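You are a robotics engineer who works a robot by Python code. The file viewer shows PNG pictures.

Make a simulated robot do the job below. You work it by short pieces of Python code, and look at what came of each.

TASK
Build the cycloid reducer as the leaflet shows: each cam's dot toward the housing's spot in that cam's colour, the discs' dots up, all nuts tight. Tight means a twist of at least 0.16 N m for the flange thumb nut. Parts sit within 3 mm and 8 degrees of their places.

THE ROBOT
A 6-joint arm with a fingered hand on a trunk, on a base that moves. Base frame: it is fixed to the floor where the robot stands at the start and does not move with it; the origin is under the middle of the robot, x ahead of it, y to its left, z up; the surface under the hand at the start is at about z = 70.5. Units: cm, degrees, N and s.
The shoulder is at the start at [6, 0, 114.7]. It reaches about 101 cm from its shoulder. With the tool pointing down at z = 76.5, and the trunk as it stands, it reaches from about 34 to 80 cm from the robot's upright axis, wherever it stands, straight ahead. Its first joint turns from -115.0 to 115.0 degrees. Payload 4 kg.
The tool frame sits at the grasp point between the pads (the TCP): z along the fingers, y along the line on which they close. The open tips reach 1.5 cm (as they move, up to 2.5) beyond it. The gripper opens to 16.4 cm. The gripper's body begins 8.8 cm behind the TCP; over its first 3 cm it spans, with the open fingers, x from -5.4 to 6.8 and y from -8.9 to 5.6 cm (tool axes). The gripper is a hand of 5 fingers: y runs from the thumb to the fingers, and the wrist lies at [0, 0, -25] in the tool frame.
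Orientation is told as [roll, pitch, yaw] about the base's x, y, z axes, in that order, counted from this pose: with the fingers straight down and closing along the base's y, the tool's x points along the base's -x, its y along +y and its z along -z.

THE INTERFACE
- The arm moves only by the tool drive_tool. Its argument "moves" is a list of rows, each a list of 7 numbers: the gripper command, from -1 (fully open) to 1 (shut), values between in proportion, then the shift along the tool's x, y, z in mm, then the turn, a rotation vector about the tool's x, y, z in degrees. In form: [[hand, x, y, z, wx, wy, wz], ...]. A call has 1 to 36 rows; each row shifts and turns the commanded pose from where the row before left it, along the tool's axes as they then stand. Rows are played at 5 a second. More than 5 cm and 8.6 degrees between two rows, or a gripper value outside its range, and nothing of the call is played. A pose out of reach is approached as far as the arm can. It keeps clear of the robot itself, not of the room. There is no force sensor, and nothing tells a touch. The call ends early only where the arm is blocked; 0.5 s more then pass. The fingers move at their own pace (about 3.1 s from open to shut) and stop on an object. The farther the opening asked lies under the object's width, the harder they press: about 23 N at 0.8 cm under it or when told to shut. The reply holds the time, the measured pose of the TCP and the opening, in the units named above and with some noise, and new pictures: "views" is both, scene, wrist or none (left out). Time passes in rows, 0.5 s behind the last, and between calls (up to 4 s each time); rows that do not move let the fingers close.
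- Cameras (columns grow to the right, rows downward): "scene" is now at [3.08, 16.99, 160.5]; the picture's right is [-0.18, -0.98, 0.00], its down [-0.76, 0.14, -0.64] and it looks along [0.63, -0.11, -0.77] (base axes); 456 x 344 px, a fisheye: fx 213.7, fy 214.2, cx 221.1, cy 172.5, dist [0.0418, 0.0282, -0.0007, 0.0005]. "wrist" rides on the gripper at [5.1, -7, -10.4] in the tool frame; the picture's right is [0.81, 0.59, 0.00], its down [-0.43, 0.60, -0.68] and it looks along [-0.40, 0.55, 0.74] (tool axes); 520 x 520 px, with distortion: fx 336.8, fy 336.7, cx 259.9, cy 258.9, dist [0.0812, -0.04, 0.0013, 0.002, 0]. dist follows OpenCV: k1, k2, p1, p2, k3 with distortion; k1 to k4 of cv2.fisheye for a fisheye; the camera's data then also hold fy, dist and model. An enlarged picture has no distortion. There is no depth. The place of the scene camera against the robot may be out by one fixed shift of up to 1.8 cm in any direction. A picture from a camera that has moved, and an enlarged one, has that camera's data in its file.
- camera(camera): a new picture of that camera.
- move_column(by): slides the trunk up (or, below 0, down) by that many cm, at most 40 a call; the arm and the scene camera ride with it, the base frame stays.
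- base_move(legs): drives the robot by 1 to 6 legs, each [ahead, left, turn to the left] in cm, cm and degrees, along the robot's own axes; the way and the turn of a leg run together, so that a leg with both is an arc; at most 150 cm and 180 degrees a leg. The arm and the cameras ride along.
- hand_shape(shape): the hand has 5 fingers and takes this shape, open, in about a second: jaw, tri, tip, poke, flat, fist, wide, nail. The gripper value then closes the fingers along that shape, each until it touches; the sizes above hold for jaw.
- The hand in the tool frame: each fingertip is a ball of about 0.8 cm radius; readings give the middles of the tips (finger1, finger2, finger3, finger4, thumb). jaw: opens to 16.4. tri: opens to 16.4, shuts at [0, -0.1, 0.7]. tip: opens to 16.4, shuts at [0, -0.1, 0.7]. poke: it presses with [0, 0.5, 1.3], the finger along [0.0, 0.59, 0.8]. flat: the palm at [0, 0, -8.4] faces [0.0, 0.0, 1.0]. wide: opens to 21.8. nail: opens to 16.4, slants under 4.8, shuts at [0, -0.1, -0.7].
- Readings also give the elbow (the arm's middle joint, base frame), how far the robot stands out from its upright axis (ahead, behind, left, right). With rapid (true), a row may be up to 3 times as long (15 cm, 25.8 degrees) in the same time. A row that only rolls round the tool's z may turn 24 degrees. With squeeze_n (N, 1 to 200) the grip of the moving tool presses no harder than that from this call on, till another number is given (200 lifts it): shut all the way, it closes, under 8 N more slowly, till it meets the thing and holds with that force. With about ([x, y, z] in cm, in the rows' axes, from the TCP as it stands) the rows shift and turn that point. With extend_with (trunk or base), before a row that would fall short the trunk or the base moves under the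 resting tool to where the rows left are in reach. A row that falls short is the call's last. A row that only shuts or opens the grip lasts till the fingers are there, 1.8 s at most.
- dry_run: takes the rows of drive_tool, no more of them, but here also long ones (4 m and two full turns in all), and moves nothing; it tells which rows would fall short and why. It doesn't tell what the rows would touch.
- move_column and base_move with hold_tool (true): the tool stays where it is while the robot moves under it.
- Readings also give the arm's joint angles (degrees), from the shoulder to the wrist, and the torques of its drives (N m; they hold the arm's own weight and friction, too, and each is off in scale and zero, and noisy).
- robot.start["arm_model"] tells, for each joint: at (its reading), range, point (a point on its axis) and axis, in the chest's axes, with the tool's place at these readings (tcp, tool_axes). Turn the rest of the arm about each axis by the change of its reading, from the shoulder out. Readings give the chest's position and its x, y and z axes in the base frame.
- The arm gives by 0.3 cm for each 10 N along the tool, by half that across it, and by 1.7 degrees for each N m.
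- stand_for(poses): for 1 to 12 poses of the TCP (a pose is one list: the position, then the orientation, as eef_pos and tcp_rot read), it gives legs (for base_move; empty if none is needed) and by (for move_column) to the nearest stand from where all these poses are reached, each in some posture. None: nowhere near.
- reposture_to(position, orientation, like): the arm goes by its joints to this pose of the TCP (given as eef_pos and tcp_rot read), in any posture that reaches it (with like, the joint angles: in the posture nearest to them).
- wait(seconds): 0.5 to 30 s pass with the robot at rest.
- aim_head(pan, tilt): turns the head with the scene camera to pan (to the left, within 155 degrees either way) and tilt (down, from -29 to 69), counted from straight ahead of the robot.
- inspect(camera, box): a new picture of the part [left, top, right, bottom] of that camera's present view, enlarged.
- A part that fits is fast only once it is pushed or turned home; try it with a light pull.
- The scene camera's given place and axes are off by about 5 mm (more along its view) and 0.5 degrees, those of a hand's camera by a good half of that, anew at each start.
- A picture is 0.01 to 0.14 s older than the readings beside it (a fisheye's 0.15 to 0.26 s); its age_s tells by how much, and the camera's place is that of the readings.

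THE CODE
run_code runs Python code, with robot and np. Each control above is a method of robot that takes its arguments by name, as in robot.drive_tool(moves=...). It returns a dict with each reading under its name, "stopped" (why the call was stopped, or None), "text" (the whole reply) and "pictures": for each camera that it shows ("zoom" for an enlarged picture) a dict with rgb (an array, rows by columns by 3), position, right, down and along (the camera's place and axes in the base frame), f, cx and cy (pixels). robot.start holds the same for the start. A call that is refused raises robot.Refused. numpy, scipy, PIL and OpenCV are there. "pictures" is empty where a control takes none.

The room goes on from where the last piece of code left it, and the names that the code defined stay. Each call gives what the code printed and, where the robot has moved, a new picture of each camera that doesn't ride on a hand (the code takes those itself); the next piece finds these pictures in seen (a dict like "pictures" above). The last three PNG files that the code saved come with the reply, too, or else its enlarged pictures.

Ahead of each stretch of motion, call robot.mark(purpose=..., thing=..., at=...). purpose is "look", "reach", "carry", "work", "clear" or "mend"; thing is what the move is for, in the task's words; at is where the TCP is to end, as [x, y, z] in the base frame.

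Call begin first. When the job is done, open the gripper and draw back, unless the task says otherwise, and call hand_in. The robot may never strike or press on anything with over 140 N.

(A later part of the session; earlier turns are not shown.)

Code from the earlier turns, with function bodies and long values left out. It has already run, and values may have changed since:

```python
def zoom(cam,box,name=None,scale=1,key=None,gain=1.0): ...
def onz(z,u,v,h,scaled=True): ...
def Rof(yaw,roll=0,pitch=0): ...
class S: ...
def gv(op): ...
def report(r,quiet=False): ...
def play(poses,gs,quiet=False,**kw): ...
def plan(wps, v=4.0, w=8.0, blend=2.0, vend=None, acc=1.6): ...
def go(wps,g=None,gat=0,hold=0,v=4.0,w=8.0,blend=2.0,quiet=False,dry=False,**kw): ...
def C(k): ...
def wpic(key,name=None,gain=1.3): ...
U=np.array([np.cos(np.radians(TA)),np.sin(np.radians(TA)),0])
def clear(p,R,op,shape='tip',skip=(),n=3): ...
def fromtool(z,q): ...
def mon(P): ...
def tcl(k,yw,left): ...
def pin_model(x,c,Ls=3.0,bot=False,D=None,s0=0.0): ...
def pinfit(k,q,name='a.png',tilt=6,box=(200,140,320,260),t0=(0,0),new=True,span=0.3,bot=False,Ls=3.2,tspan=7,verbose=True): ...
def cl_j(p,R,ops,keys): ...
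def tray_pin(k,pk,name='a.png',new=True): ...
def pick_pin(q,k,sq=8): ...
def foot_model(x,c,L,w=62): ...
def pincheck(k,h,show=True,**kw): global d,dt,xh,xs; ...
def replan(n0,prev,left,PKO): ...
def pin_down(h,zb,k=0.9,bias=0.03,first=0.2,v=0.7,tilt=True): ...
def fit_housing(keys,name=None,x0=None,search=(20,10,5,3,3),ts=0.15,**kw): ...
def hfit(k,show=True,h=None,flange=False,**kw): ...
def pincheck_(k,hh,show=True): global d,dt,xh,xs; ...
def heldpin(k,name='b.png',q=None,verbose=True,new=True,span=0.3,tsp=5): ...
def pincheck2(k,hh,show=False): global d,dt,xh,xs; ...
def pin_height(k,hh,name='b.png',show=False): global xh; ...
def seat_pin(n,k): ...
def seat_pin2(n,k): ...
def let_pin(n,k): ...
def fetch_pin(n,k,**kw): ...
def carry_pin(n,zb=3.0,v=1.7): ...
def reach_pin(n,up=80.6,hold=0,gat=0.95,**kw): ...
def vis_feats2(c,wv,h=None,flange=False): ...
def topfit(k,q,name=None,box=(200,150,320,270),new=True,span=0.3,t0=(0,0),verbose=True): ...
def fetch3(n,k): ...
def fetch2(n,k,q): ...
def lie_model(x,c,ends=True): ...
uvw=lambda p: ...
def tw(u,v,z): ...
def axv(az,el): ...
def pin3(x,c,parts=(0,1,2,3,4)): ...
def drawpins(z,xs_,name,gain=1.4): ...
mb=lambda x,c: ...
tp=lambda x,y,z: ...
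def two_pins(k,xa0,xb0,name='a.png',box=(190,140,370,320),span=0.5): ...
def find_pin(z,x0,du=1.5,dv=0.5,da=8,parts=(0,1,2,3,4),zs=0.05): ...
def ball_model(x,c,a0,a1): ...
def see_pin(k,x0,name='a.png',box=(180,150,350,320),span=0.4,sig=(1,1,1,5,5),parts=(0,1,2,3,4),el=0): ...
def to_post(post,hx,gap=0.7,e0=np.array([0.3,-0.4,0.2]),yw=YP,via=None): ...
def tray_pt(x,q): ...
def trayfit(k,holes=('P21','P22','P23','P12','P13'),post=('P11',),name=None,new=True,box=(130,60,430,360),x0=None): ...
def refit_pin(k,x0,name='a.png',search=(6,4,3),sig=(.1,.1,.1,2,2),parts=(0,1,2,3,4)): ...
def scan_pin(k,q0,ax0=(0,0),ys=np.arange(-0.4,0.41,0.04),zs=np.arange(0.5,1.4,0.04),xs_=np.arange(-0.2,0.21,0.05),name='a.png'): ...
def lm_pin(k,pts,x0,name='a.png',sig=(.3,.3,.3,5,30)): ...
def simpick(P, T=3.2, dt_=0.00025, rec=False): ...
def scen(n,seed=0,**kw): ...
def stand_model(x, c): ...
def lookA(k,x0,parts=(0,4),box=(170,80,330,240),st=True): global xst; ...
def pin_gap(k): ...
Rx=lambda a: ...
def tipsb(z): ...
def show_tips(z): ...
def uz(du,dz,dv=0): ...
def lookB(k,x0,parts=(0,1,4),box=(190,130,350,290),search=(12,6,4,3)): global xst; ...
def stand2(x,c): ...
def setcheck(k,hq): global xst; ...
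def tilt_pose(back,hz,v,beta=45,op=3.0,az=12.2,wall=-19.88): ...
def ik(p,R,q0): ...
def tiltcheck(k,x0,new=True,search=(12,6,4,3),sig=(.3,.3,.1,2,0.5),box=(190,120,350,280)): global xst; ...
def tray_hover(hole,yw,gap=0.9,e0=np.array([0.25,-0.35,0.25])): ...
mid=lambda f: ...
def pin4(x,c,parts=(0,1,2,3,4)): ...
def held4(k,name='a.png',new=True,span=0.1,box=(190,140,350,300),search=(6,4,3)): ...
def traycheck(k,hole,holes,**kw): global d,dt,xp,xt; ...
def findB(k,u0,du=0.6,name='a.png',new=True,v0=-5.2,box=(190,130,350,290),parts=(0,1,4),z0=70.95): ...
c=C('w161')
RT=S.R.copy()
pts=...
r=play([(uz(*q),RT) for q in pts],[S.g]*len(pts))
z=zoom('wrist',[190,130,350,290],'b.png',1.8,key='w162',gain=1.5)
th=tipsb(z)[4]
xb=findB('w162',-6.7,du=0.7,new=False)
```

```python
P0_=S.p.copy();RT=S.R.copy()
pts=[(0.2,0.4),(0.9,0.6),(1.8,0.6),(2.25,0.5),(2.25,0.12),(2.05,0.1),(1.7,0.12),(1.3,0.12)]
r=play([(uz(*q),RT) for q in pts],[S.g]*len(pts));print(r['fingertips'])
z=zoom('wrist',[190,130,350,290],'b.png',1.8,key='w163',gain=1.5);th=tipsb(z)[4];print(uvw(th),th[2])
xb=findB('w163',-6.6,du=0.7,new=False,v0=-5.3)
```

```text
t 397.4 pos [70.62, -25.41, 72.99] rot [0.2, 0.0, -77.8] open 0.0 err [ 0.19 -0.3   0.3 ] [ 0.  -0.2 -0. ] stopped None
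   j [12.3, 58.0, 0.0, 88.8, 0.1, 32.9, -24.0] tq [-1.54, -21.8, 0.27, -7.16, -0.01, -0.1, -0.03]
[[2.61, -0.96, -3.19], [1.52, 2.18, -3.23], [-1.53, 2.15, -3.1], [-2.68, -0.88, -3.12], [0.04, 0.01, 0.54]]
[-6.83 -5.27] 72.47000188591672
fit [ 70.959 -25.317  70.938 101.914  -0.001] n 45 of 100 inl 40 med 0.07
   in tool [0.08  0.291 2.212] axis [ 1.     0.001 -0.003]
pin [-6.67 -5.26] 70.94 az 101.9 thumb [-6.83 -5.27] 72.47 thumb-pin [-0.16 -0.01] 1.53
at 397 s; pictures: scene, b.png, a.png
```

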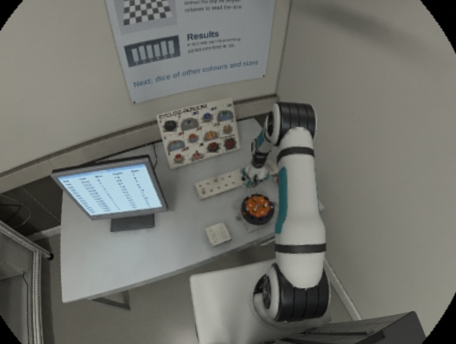

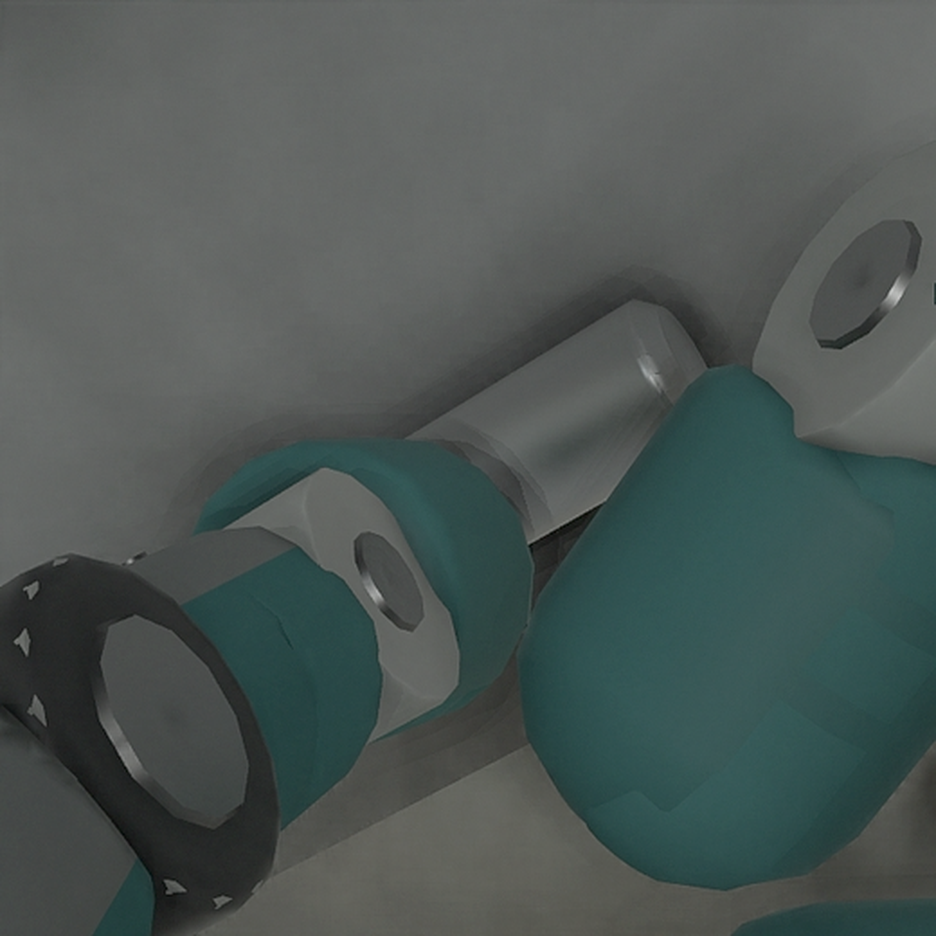

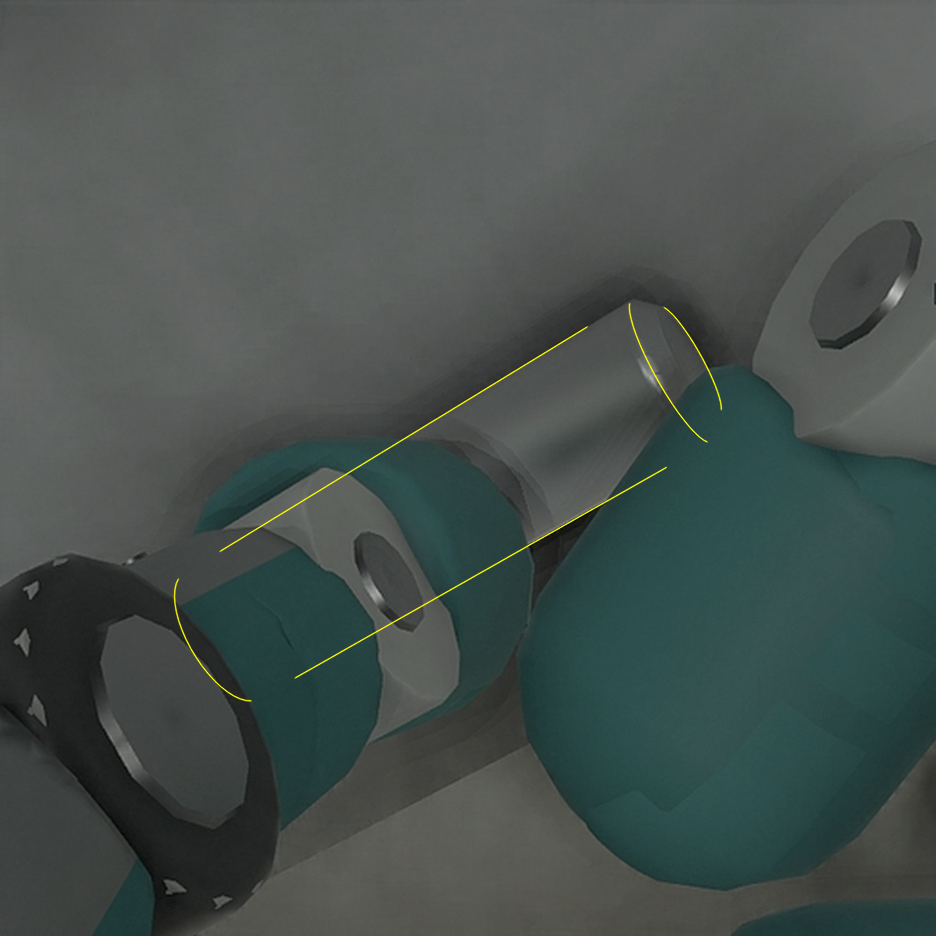

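```python
P0_=S.p.copy();RT=S.R.copy()
pts=[(-0.05,0.3),(0.1,0.5),(0.6,0.45),(0.95,0.3),(0.95,0.0),(0.85,-0.12),(0.55,-0.22),(0.15,-0.3),(-0.3,-0.33),(-0.75,-0.35),(-1.1,-0.35),(-1.3,-0.35),(-1.3,-0.35)]
r=play([(uz(*q),RT) for q in pts],[S.g]*len(pts));print(r['fingertips'])
z=zoom('wrist',[190,110,350,270],'b.png',1.8,key='w164',gain=1.5);th=tipsb(z)[4];print(uvw(th),th[2])
xb=findB('w164',-8.8,du=1.3,new=False,v0=-5.3)
```

```text
t 400.4 pos [69.27, -25.73, 72.93] rot [0.2, 0.0, -77.9] open 0.0 err [ 0.11 -0.35  0.59] [ 0.  -0.2 -0.1] stopped None
   j [13.0, 57.1, 0.0, 91.5, 0.1, 31.0, -24.6] tq [-0.61, -21.03, 0.31, -5.3, -0.09, 0.54, -0.09]
[[2.61, -0.96, -3.19], [1.52, 2.18, -3.23], [-1.53, 2.15, -3.1], [-2.68, -0.88, -3.12], [0.04, 0.01, 0.54]]
[-8.13 -5.27] 72.14649449553895
fit [ 68.944 -25.798  70.84  102.1    -0.   ] n 75 of 100 inl 73 med 0.05
   in tool [ 0.036 -0.481  1.985] axis [ 1.    -0.004 -0.007]
pin [-8.74 -5.3 ] 70.84 az 102.1 thumb [-8.13 -5.27] 72.15 thumb-pin [0.61 0.03] 1.31
at 400 s; pictures: scene, b.png, a.png
```

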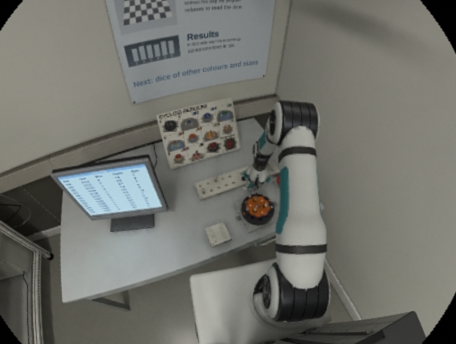

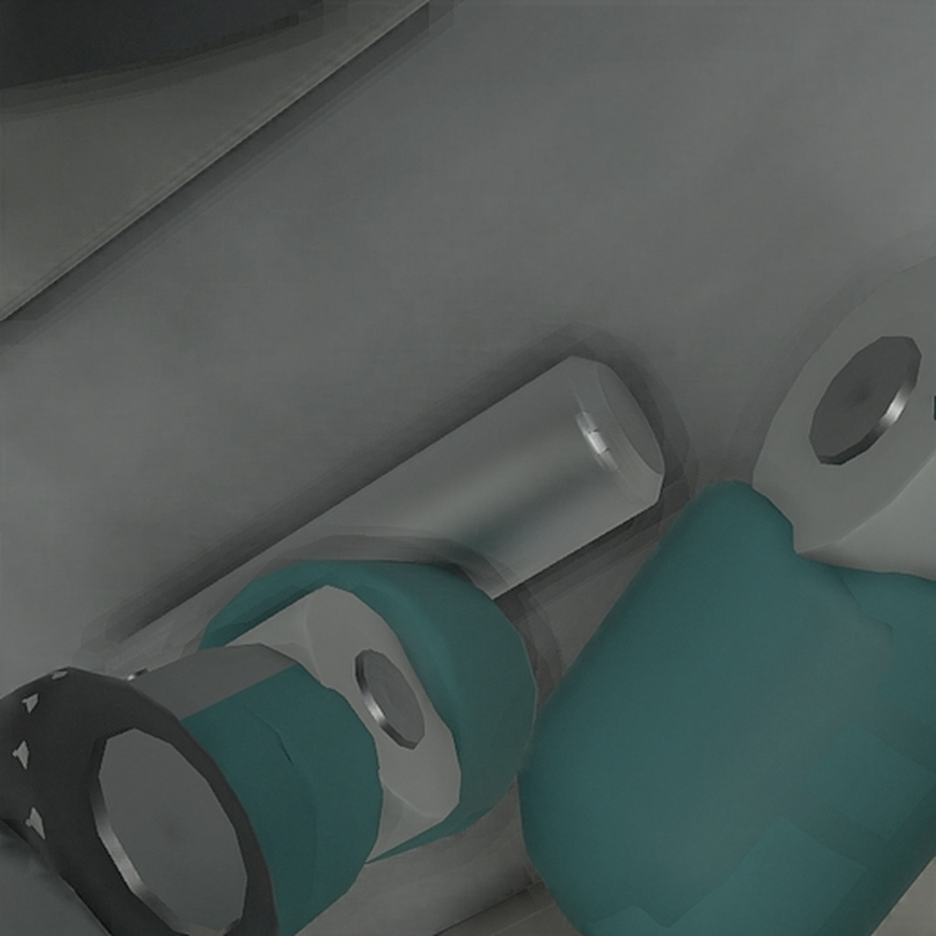

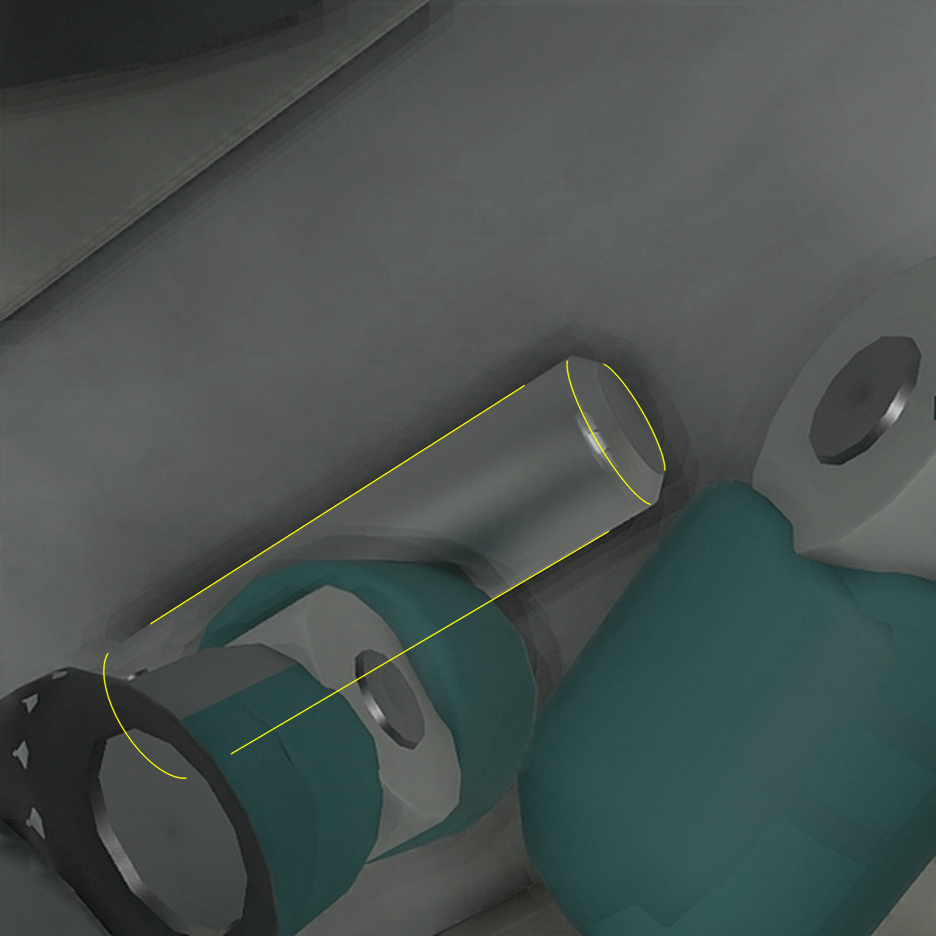

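```python
for yw in (-78,-81,-84):
    print(yw,clear(tw(-8.8,-4.95,72.0),Rof(yw),2.6,'tip',n=4))
a=S.p.copy();Rn=Rof(-81);e0=np.array([0.2,-0.3,0.3])
r=go([(a+[0,0,0.9],None,0.5),(np.r_[tw(-8.6,-4.95,0)[:2]-e0[:2],79.3],Rn,2.5)],blend=0.3)
r=robot.hand_shape(shape='tip');report(r,True);S.g=-1
tg=tw(-8.8,-4.95,70.9+2.9)-e0
poses=[(S.p+(tg-S.p)*f,Rn) for f in (0.03,0.08,0.14,0.22,0.31,0.41,0.52,0.63,0.74,0.84,0.93,1.0)]
r=play(poses,[gv(2.6)]*len(poses),squeeze_n=200);print(r['fingertips'])
z=zoom('wrist',[190,130,350,290],None,1.8,key='w165',gain=1.5);show_tips(z)
xb=find_pin(z,np.r_[tw(-8.8,-5.3,70.9),102.2,0],du=1.2,dv=0.4,da=6);drawpins(z,[xb],'a.png')
```

```text
-78 [(0.12, 'plate', 'th'), (0.23, 'tray', 'f2'), (0.29, 'housing', 'th'), (0.44, 'red', 'f4')]
-81 [(0.12, 'plate', 'th'), (0.16, 'tray', 'f2'), (0.2, 'housing', 'th'), (0.73, 'red', 'f4')]
-84 [(0.09, 'tray', 'f2'), (0.13, 'housing', 'th'), (0.13, 'plate', 'th'), (0.59, 'Q2', 'th')]
t 402.1 pos [68.97, -25.42, 79.71] rot [0.5, 0.1, -81.1] open 0.0 err [ 0.16 -0.29  0.41] [ 0.2 -0.5 -0.1] stopped None
   j [13.0, 48.1, 0.0, 96.1, 0.7, 35.4, -22.0] tq [-0.79, -22.7, 0.15, -7.82, 0.1, 0.13, -0.11]
t 406.0 pos [68.9, -25.35, 73.77] rot [0.4, 0.1, -81.1] open 2.8 err [ 0.29 -0.18  0.27] [ 0.2 -0.4 -0.1] stopped None
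   j [12.9, 55.5, 0.0, 93.1, 0.8, 31.0, -22.0] tq [-1.16, -23.91, 0.06, -7.07, 0.04, 0.0, -0.11]
[[11.34, -3.59, -1.18], [1.26, 1.61, 0.6], [-1.21, 1.53, 0.57], [-10.96, -3.61, -0.84], [-0.04, -2.12, 0.62]]
f2 [-6.69 -3.9 ] 73.03 | f3 [-6.92 -6.36] 73.06 | th [-10.49  -4.98] 72.99 | 
fit [ 68.227 -26.134  70.851 102.008   0.008] n 96 of 140 inl 84 med 0.07
   uv [-9.51 -5.48] in tool [-0.46  -1.006  2.906]
at 406 s; pictures: scene, a.png
```

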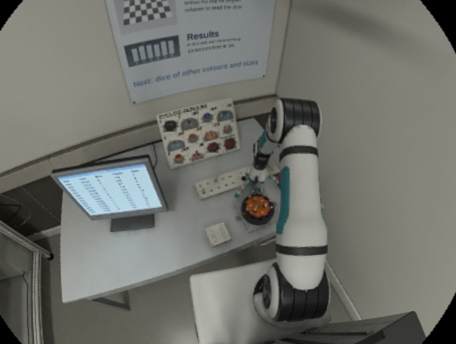

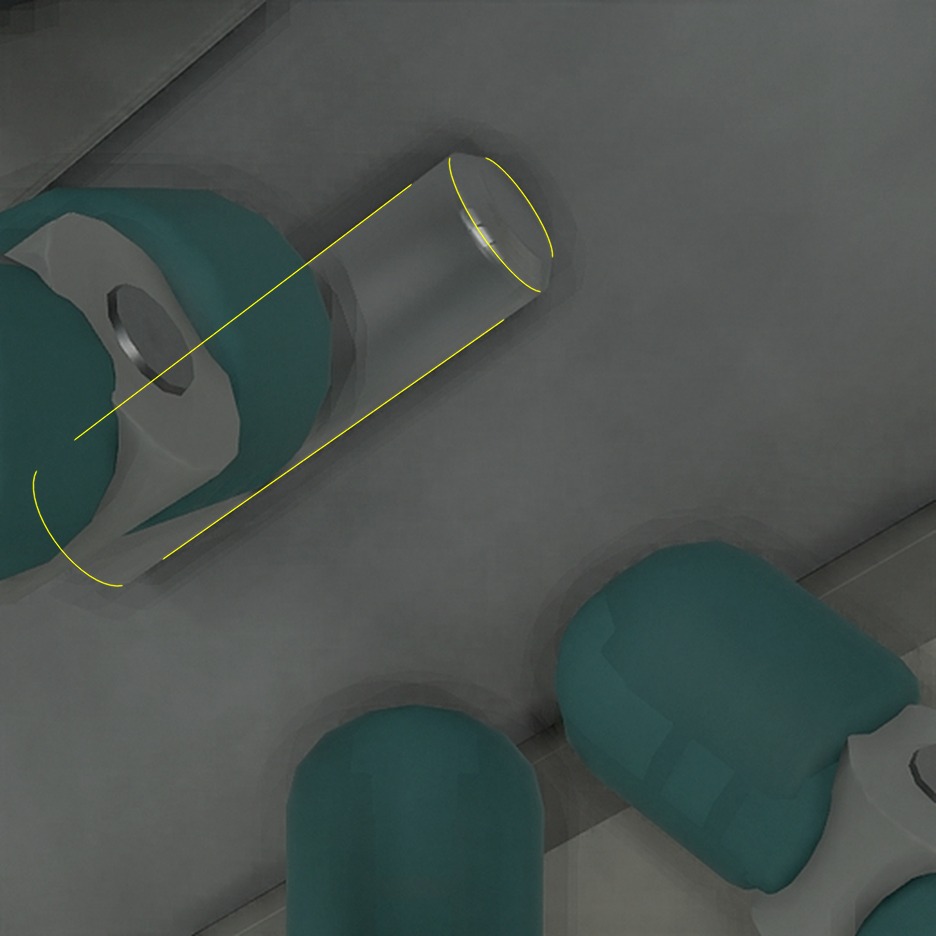

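```python
P0_=S.p.copy();RT=S.R.copy()
pts=[(-0.35,-0.15,-0.1),(-0.55,-0.6,-0.15),(-0.55,-1.1,-0.15),(-0.45,-1.45,-0.15),(-0.3,-1.75,-0.15),(-0.25,-1.88,-0.15)]
r=play([(uz(*q),RT) for q in pts],[gv(2.6)]*3+[gv(2.0)]*3);print(r['fingertips'])
z=zoom('wrist',[190,140,350,300],None,1.8,key='w166',gain=1.5);show_tips(z)
xb=find_pin(z,np.r_[tw(-9.0,-5.45,70.87),102.2,0],du=0.8,dv=0.4,da=6);drawpins(z,[xb],'a.png')
```

```text
t 407.7 pos [68.58, -25.73, 72.02] rot [0.2, -0.1, -81.2] open 1.98 err [ 0.18 -0.36  0.4 ] [-0.1 -0.2 -0.2] stopped None
   j [13.0, 57.4, 0.0, 92.6, -0.2, 29.5, -21.2] tq [-1.54, -22.11, 0.24, -5.79, 0.13, -0.02, -0.14]
[[10.45, -3.41, -0.34], [0.7, 1.02, 0.38], [-0.79, 1.0, 0.42], [-10.74, -3.47, -0.6], [0.01, -1.22, 0.42]]
f2 [-7.8  -4.39] 71.63 | f3 [-7.91 -5.88] 71.6 | th [-10.08  -4.94] 71.59 | 
fit [ 68.397 -25.799  70.969 101.236   0.044] n 71 of 140 inl 48 med 0.59
   uv [-9.27 -5.18] in tool [-0.154 -0.283  1.186]
at 408 s; pictures: scene, a.png
```

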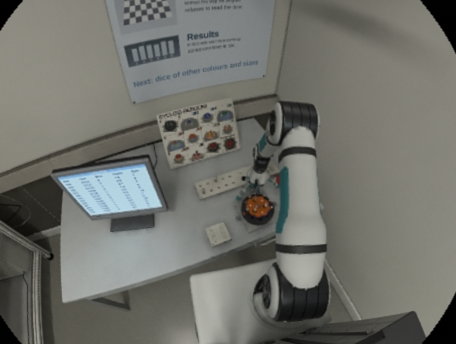

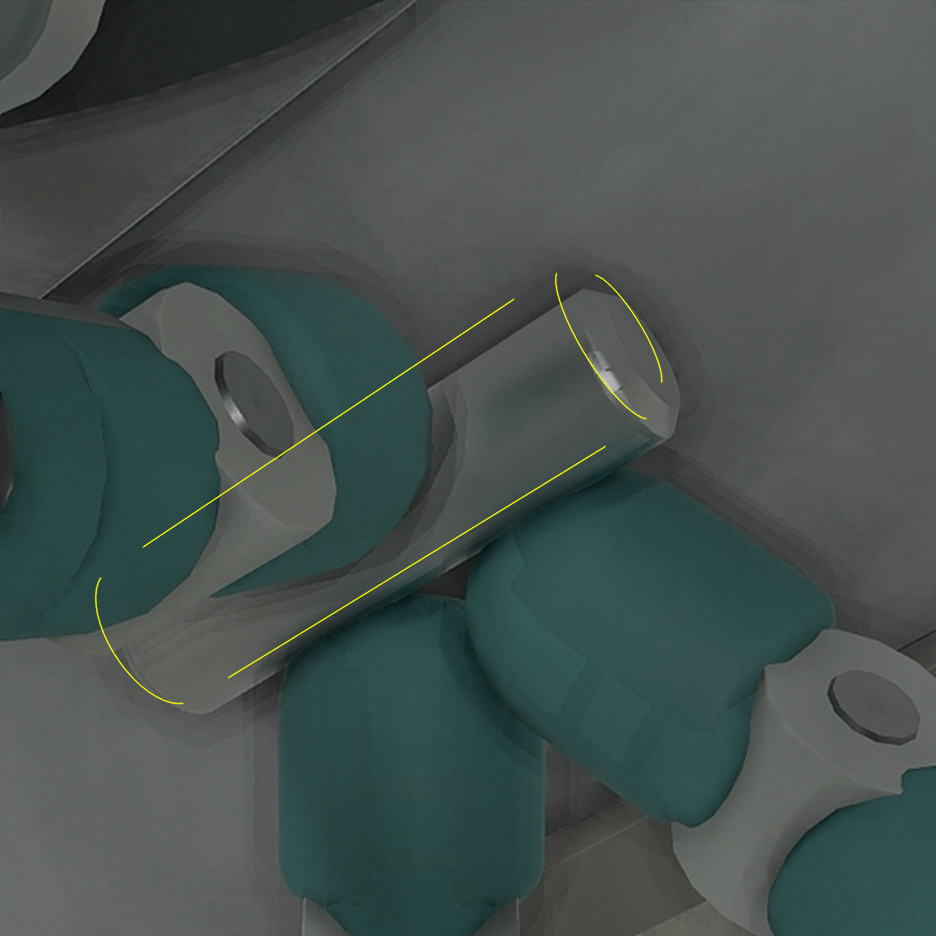

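```python
P0_=S.p.copy();RT=S.R.copy()
r=play([(uz(0.15,0.1),RT),(uz(0.25,0.1),RT),(uz(0.25,0.1),RT)],[gv(2.6)]*3);print(r['fingertips'])
z=zoom('wrist',[190,140,350,300],None,1.8,key='w167',gain=1.5);show_tips(z)
xb=see_pin('w167p',np.r_[tw(-9.0,-5.3,70.87),101,0],box=(190,140,350,300),span=0.4,sig=(1,1,0.05,5,0.5))
wpic('w167f','b.png',1.6)
```

```text
t 408.9 pos [68.84, -25.62, 72.16] rot [0.3, 0.1, -81.1] open 2.76 err [ 0.2  -0.3   0.44] [ 0.1 -0.3 -0.1] stopped None
   j [13.1, 57.7, 0.0, 92.0, 0.6, 29.9, -21.9] tq [-1.09, -23.41, 0.11, -6.18, 0.04, 0.08, -0.09]
[[11.2, -3.78, -1.01], [1.17, 1.74, 0.54], [-1.26, 1.76, 0.58], [-11.35, -3.65, -1.11], [0.05, -2.12, 0.6]]
f2 [-6.89 -4.1 ] 71.46 | f3 [-7.02 -6.53] 71.42 | th [-10.81  -4.98] 71.39 | 
fit [ 68.676 -25.911  70.915 100.705   0.17 ] n 121 of 140 inl 119 med 0.09
   uv [-9.03 -5.35] in tool [-0.189 -0.199  1.218] axis [ 0.999 -0.036 -0.003]
at 409 s; pictures: scene, a.png, b.png
```

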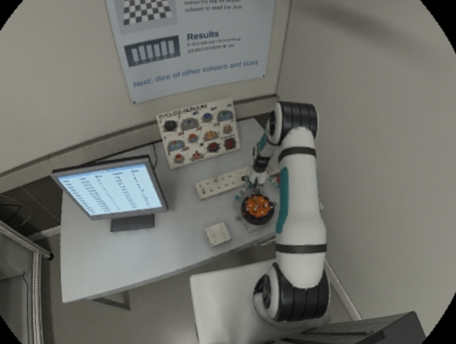

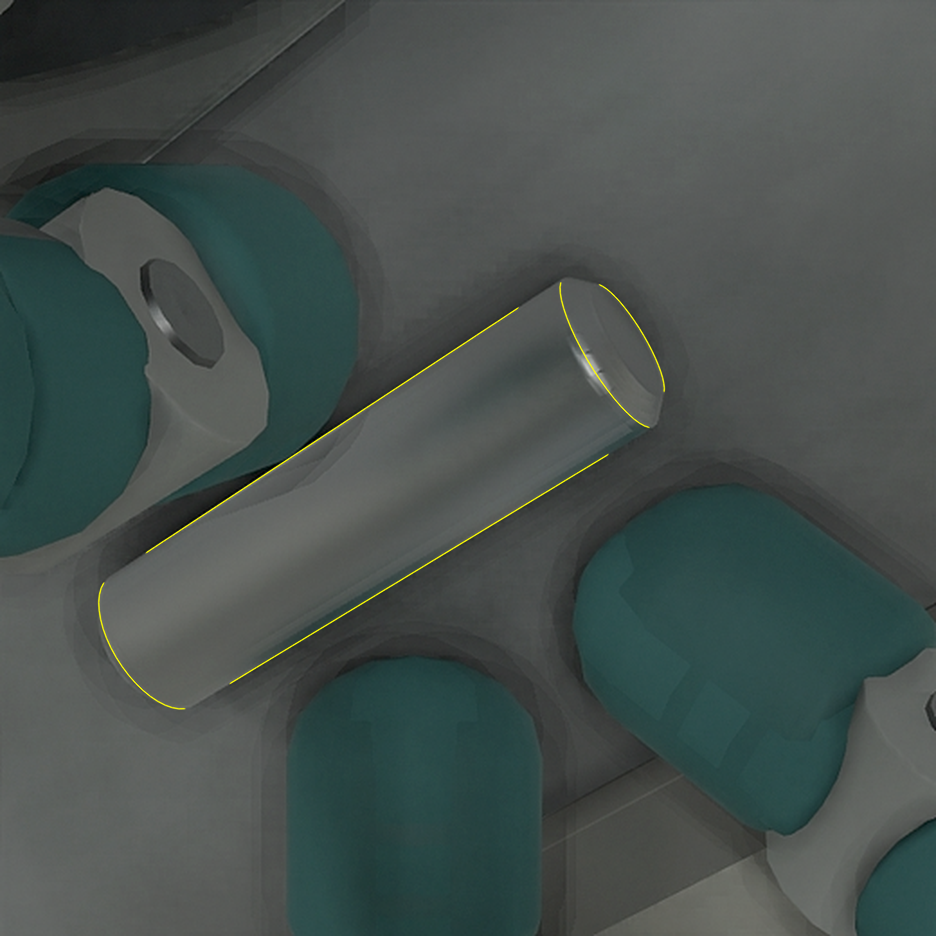

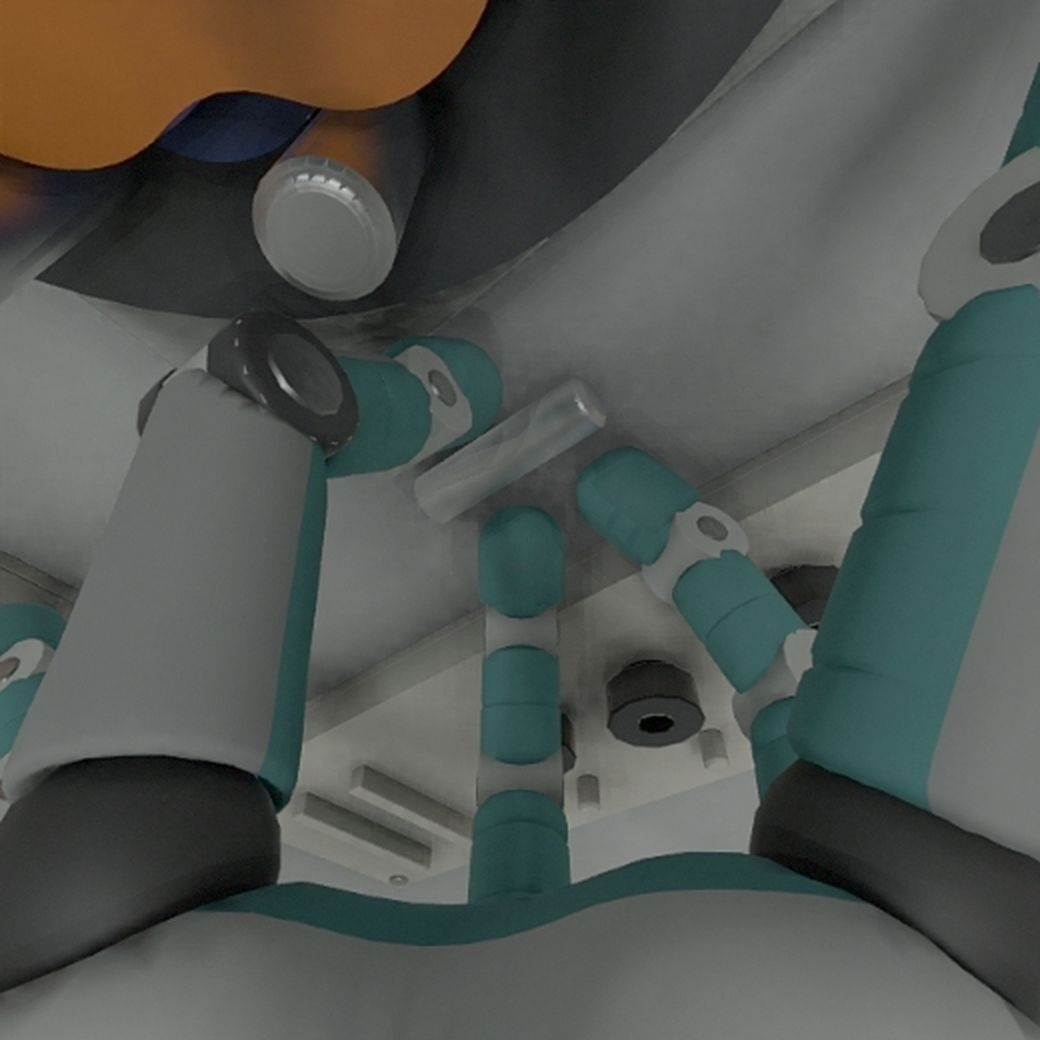

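```python
P0_=S.p.copy();RT=S.R.copy()
r=play([(uz(-0.1,-0.1,0.05),RT),(uz(-0.15,-0.17,0.1),RT)]+[(uz(-0.15,-0.18,0.1),RT)]*4,[S.g]*1+[1.0]*5,squeeze_n=15);print(r['fingertips'])
z=zoom('wrist',[190,140,350,300],None,1.8,key='w168',gain=1.5)
xb=refit_pin('w168',np.r_[fromtool(z,[-0.25,-0.13,1.12]),99,0],name='a.png',search=(12,6,3),sig=(.1,.1,.05,2,1))
```

```text
t 410.8 pos [68.77, -25.57, 72.03] rot [0.3, 0.1, -81.1] open 1.12 err [ 0.3  -0.32  0.49] [ 0.1 -0.3 -0.1] stopped None
   j [13.0, 57.8, 0.0, 92.2, 0.4, 29.7, -21.8] tq [-1.72, -20.54, 0.05, -5.98, 0.17, 0.01, -0.11]
[[10.33, -3.32, -0.23], [0.71, 1.03, 0.57], [-0.67, 0.95, 0.59], [-10.33, -3.3, -0.26], [-0.06, -1.09, 0.64]]
fit [ 68.882 -25.83   70.813  99.2     0.081] n 63 of 140 inl 55 med 0.1
   in tool [-0.211  0.002  1.155] axis [ 1.    -0.006 -0.004]
at 411 s; pictures: scene, a.png
```

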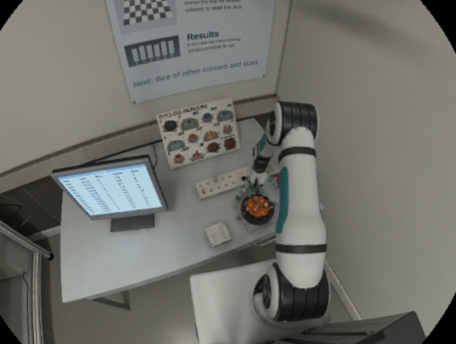

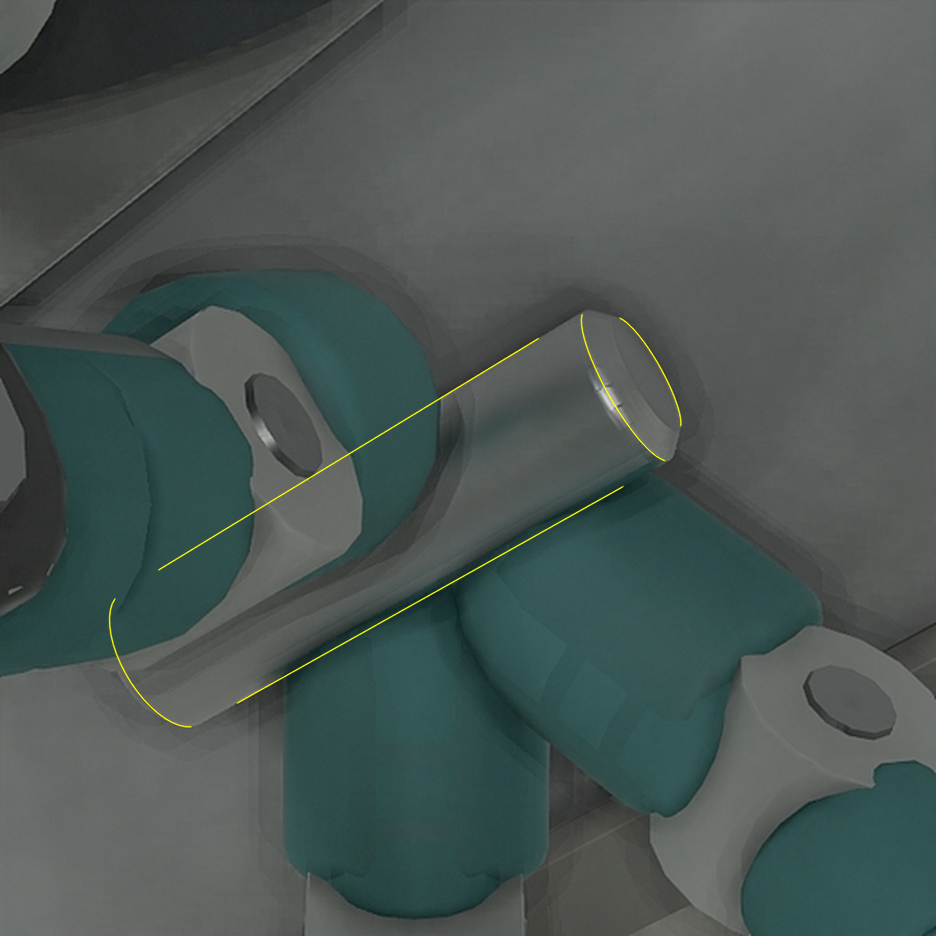

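```python
Rn=Rof(-167.8);hq=np.array([-0.21,-0.03,1.16]);e0=np.array([0.2,-0.35,0.3])
tg=tw(-20.35,21.9,72.6+0.6)-Rn@hq-e0
r=go([(S.p+[0,0,0.5],None,0.4),(S.p+[0,0,1.0]+0.2*U,None,0.4)],blend=0.1);print(r['fingertips'])
z=zoom('wrist',[190,140,350,300],None,1.8,key='w169',gain=1.5)
xb=refit_pin('w169',np.r_[fromtool(z,hq),99,0],name='a.png',search=(8,4,3),sig=(.1,.1,.05,2,1))
W=[(tw(-7.8,-4.6,74.6)-e0,None,0.8),(tw(-7.4,4,74.6)-e0,Rof(-84),1.4),(tw(-8.5,13,74.6)-e0,Rof(-95),1.4),(tw(-14,20,74.7)-e0,Rof(-130),1.3),(tg+[0,0,0.2],Rn,1.0),(tg,None,0.4)]
poses,ss=plan(W,4,8,1.0);print(len(poses),[clear(p+e0,R,0.8,'held',n=1)[0] for p,R in poses])
```

```text
t 411.9 pos [68.73, -25.47, 72.78] rot [0.3, 0.1, -81.1] open 1.07 err [ 0.06 -0.26  0.24] [ 0.1 -0.3 -0.1] stopped None
   j [13.0, 56.7, 0.0, 92.6, 0.5, 30.4, -21.8] tq [-1.16, -23.32, 0.05, -7.28, 0.0, 0.09, -0.07]
[[9.11, -2.93, 0.49], [0.71, 1.03, 0.57], [-0.67, 0.95, 0.59], [-8.85, -2.95, 0.48], [0.01, -1.28, 0.61]]
fit [ 69.077 -25.604  71.709  98.851   0.445] n 63 of 140 inl 55 med 0.07
   in tool [-0.205 -0.019  1.178] axis [ 1.    -0.001 -0.009]
30 [(1.13, 'red', 'f4'), (1.38, 'tray', 'f2'), (1.48, 'tray', 'f2'), (1.49, 'tray', 'f2'), (1.45, 'tray', 'f2'), (1.41, 'tray', 'f2'), (1.37, 'tray', 'f2'), (1.33, 'tray', 'f2'), (1.31, 'tray', 'f2'), (0.84, 'housing', 'f4'), (0.21, 'housing', 'f4'), (-0.11, 'housing', 'f4'), (-0.17, 'housing', 'f4'), (-0.73, 'Q3', 'f4'), (-0.74, 'Q3', 'f4'), (-0.29, 'discs', 'f4'), (-0.44, 'Q4', 'f4'), (0.73, 'housing', 'f4'), (1.75, 'housing', 'f4'), (3.12, 'housing', 'f4'), (2.91, 'bstand', 'f4'), (1.69, 'bstand', 'f4'), (1.26, 'bstand', 'f4'), (0.87, 'rail2', 'f4'), (0.72, 'rail2', 'f4'), (1.1, 'rail2', 'f4'), (1.07, 'rail1', 'f4'), (0.78, 'rail1', 'f4'), (0.92, 'bstand', 'f3'), (0.6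, 'rail1', 'th')]
at 412 s; pictures: scene, a.png
```

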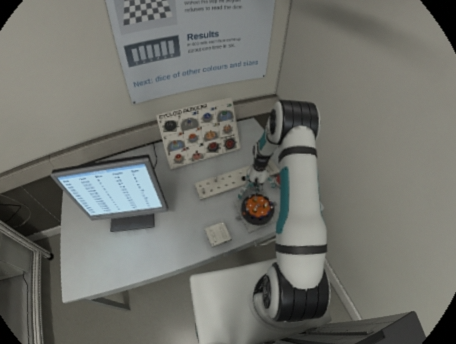

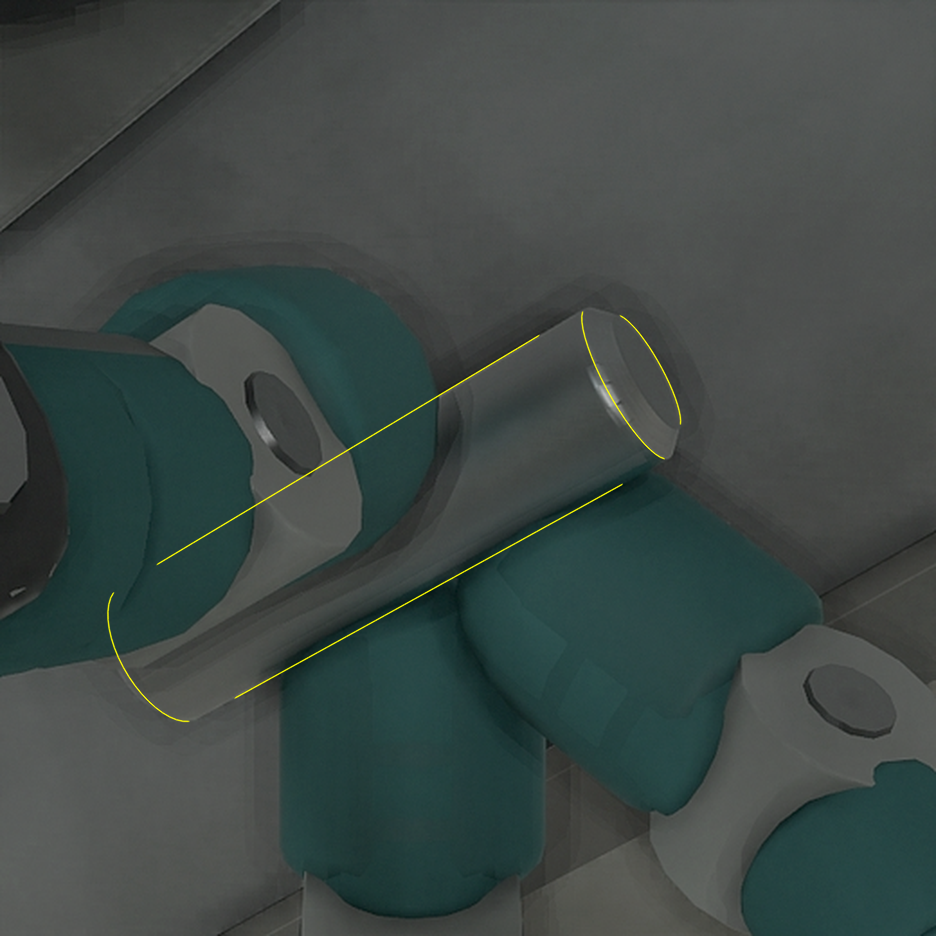

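```python
W=[(tw(-7.8,-4.6,74.6)-e0,None,0.8),(tw(-7.4,4,74.6)-e0,Rof(-77),1.4),(tw(-8.0,15,74.6)-e0,Rof(-79),1.4),(tw(-14,21,74.8)-e0,Rof(-118),1.3),(tg+[0,0,0.3],Rn,1.1),(tg,None,0.4)]
poses,ss=plan(W,4,8,1.0);cl=[clear(p+e0,R,0.8,'held',n=1)[0] for p,R in poses];print(len(poses),min(cl),min(c for c in cl if 'rail' not in c[1] and 'stand' not in c[1]))
if min(cl)[0]>0.5:
    robot.mark(purpose='mend',thing='ring pin',at=list(tg+e0-[0,0,0.6]))
    r=go(W,blend=1.0,w=8);print(r['fingertips'])
    xst=np.array([-19.86,25.6,72.03,12.2]);xb=setcheck('w170',[-0.205,-0.03,1.19])
```

```text
31 (0.6, 'rail1', 'th') (1.14, 'red', 'f4')
t 418.5 pos [52.15, -1.63, 74.32] rot [0.0, 0.4, -167.7] open 0.0 err [ 0.29 -0.33  0.26] [ 0.1 -0.4  0.1] stopped None
   j [-16.9, 42.6, 0.0, 124.7, 0.3, 12.3, 94.9] tq [-1.58, -17.74, 0.28, -4.53, -0.02, 0.1, -0.09]
[[10.04, -3.17, -0.06], [0.65, 0.57, 0.76], [-0.55, 0.59, 0.91], [-8.85, -2.95, 0.48], [0.09, -0.29, 0.54]]
fit [-19.853  25.538  71.982  12.235] n 91 of 96 inl 91 med 0.08
fit [52.048 -1.796 72.989 13.425 -0.097] n 37 of 140 inl 17 med 1.18
   in tool [-0.186 -0.028  1.19 ] axis [ 1.    -0.023  0.003]
pin [-20.18  21.73] 72.99 overhang 1.97 v from corner -3.81 gap 0.41
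at 419 s; pictures: scene, b.png, a.png
```

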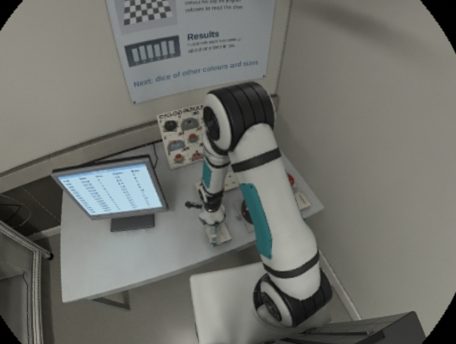

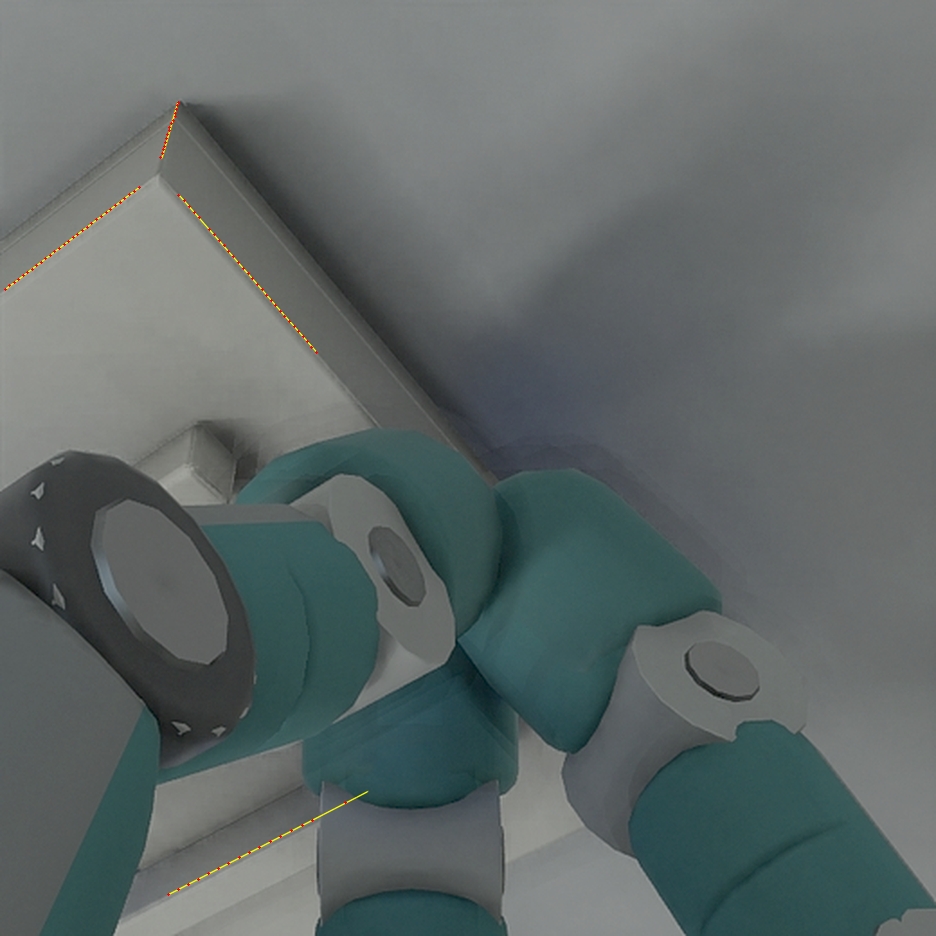

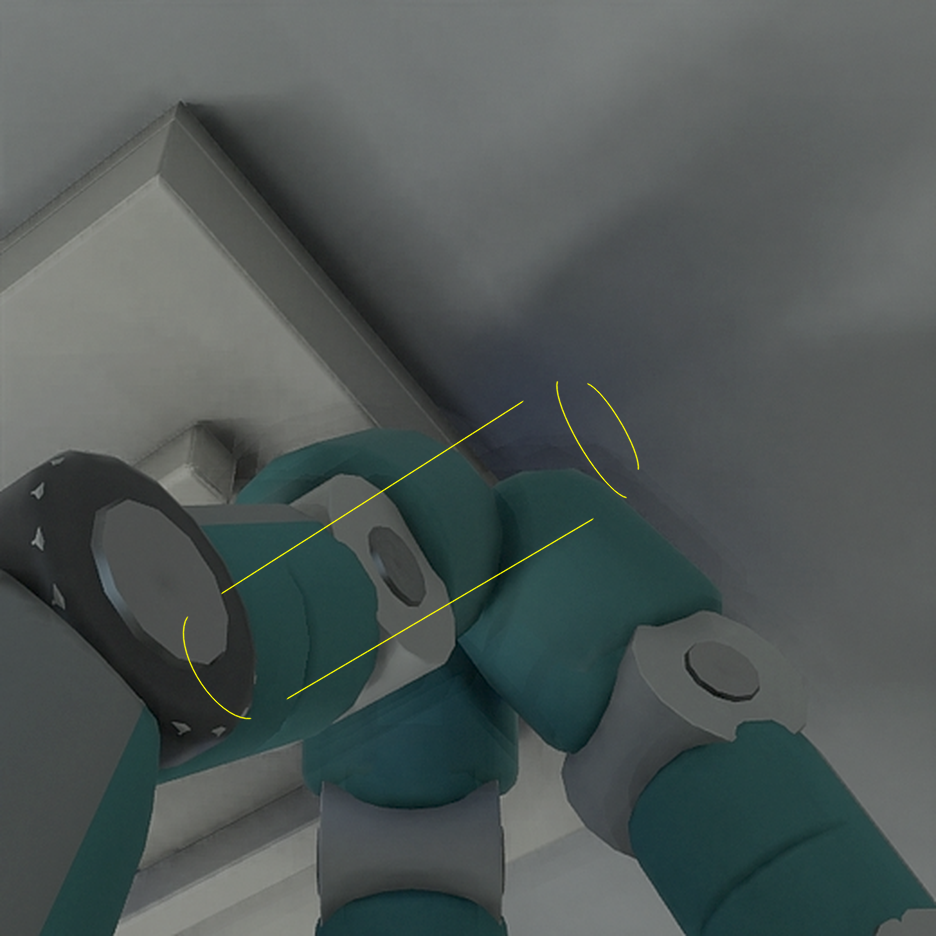

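```python
wpic('w171f','a.png',1.6)
z=zoom('scene',[170,160,310,270],'b.png',2.2,key='s171',gain=1.2)
z=zoom('scene',[60,110,340,320],'c.png',2.2,key='s171w',gain=1.2)
```

```text
at 419 s; pictures: a.png, b.png, c.png
```

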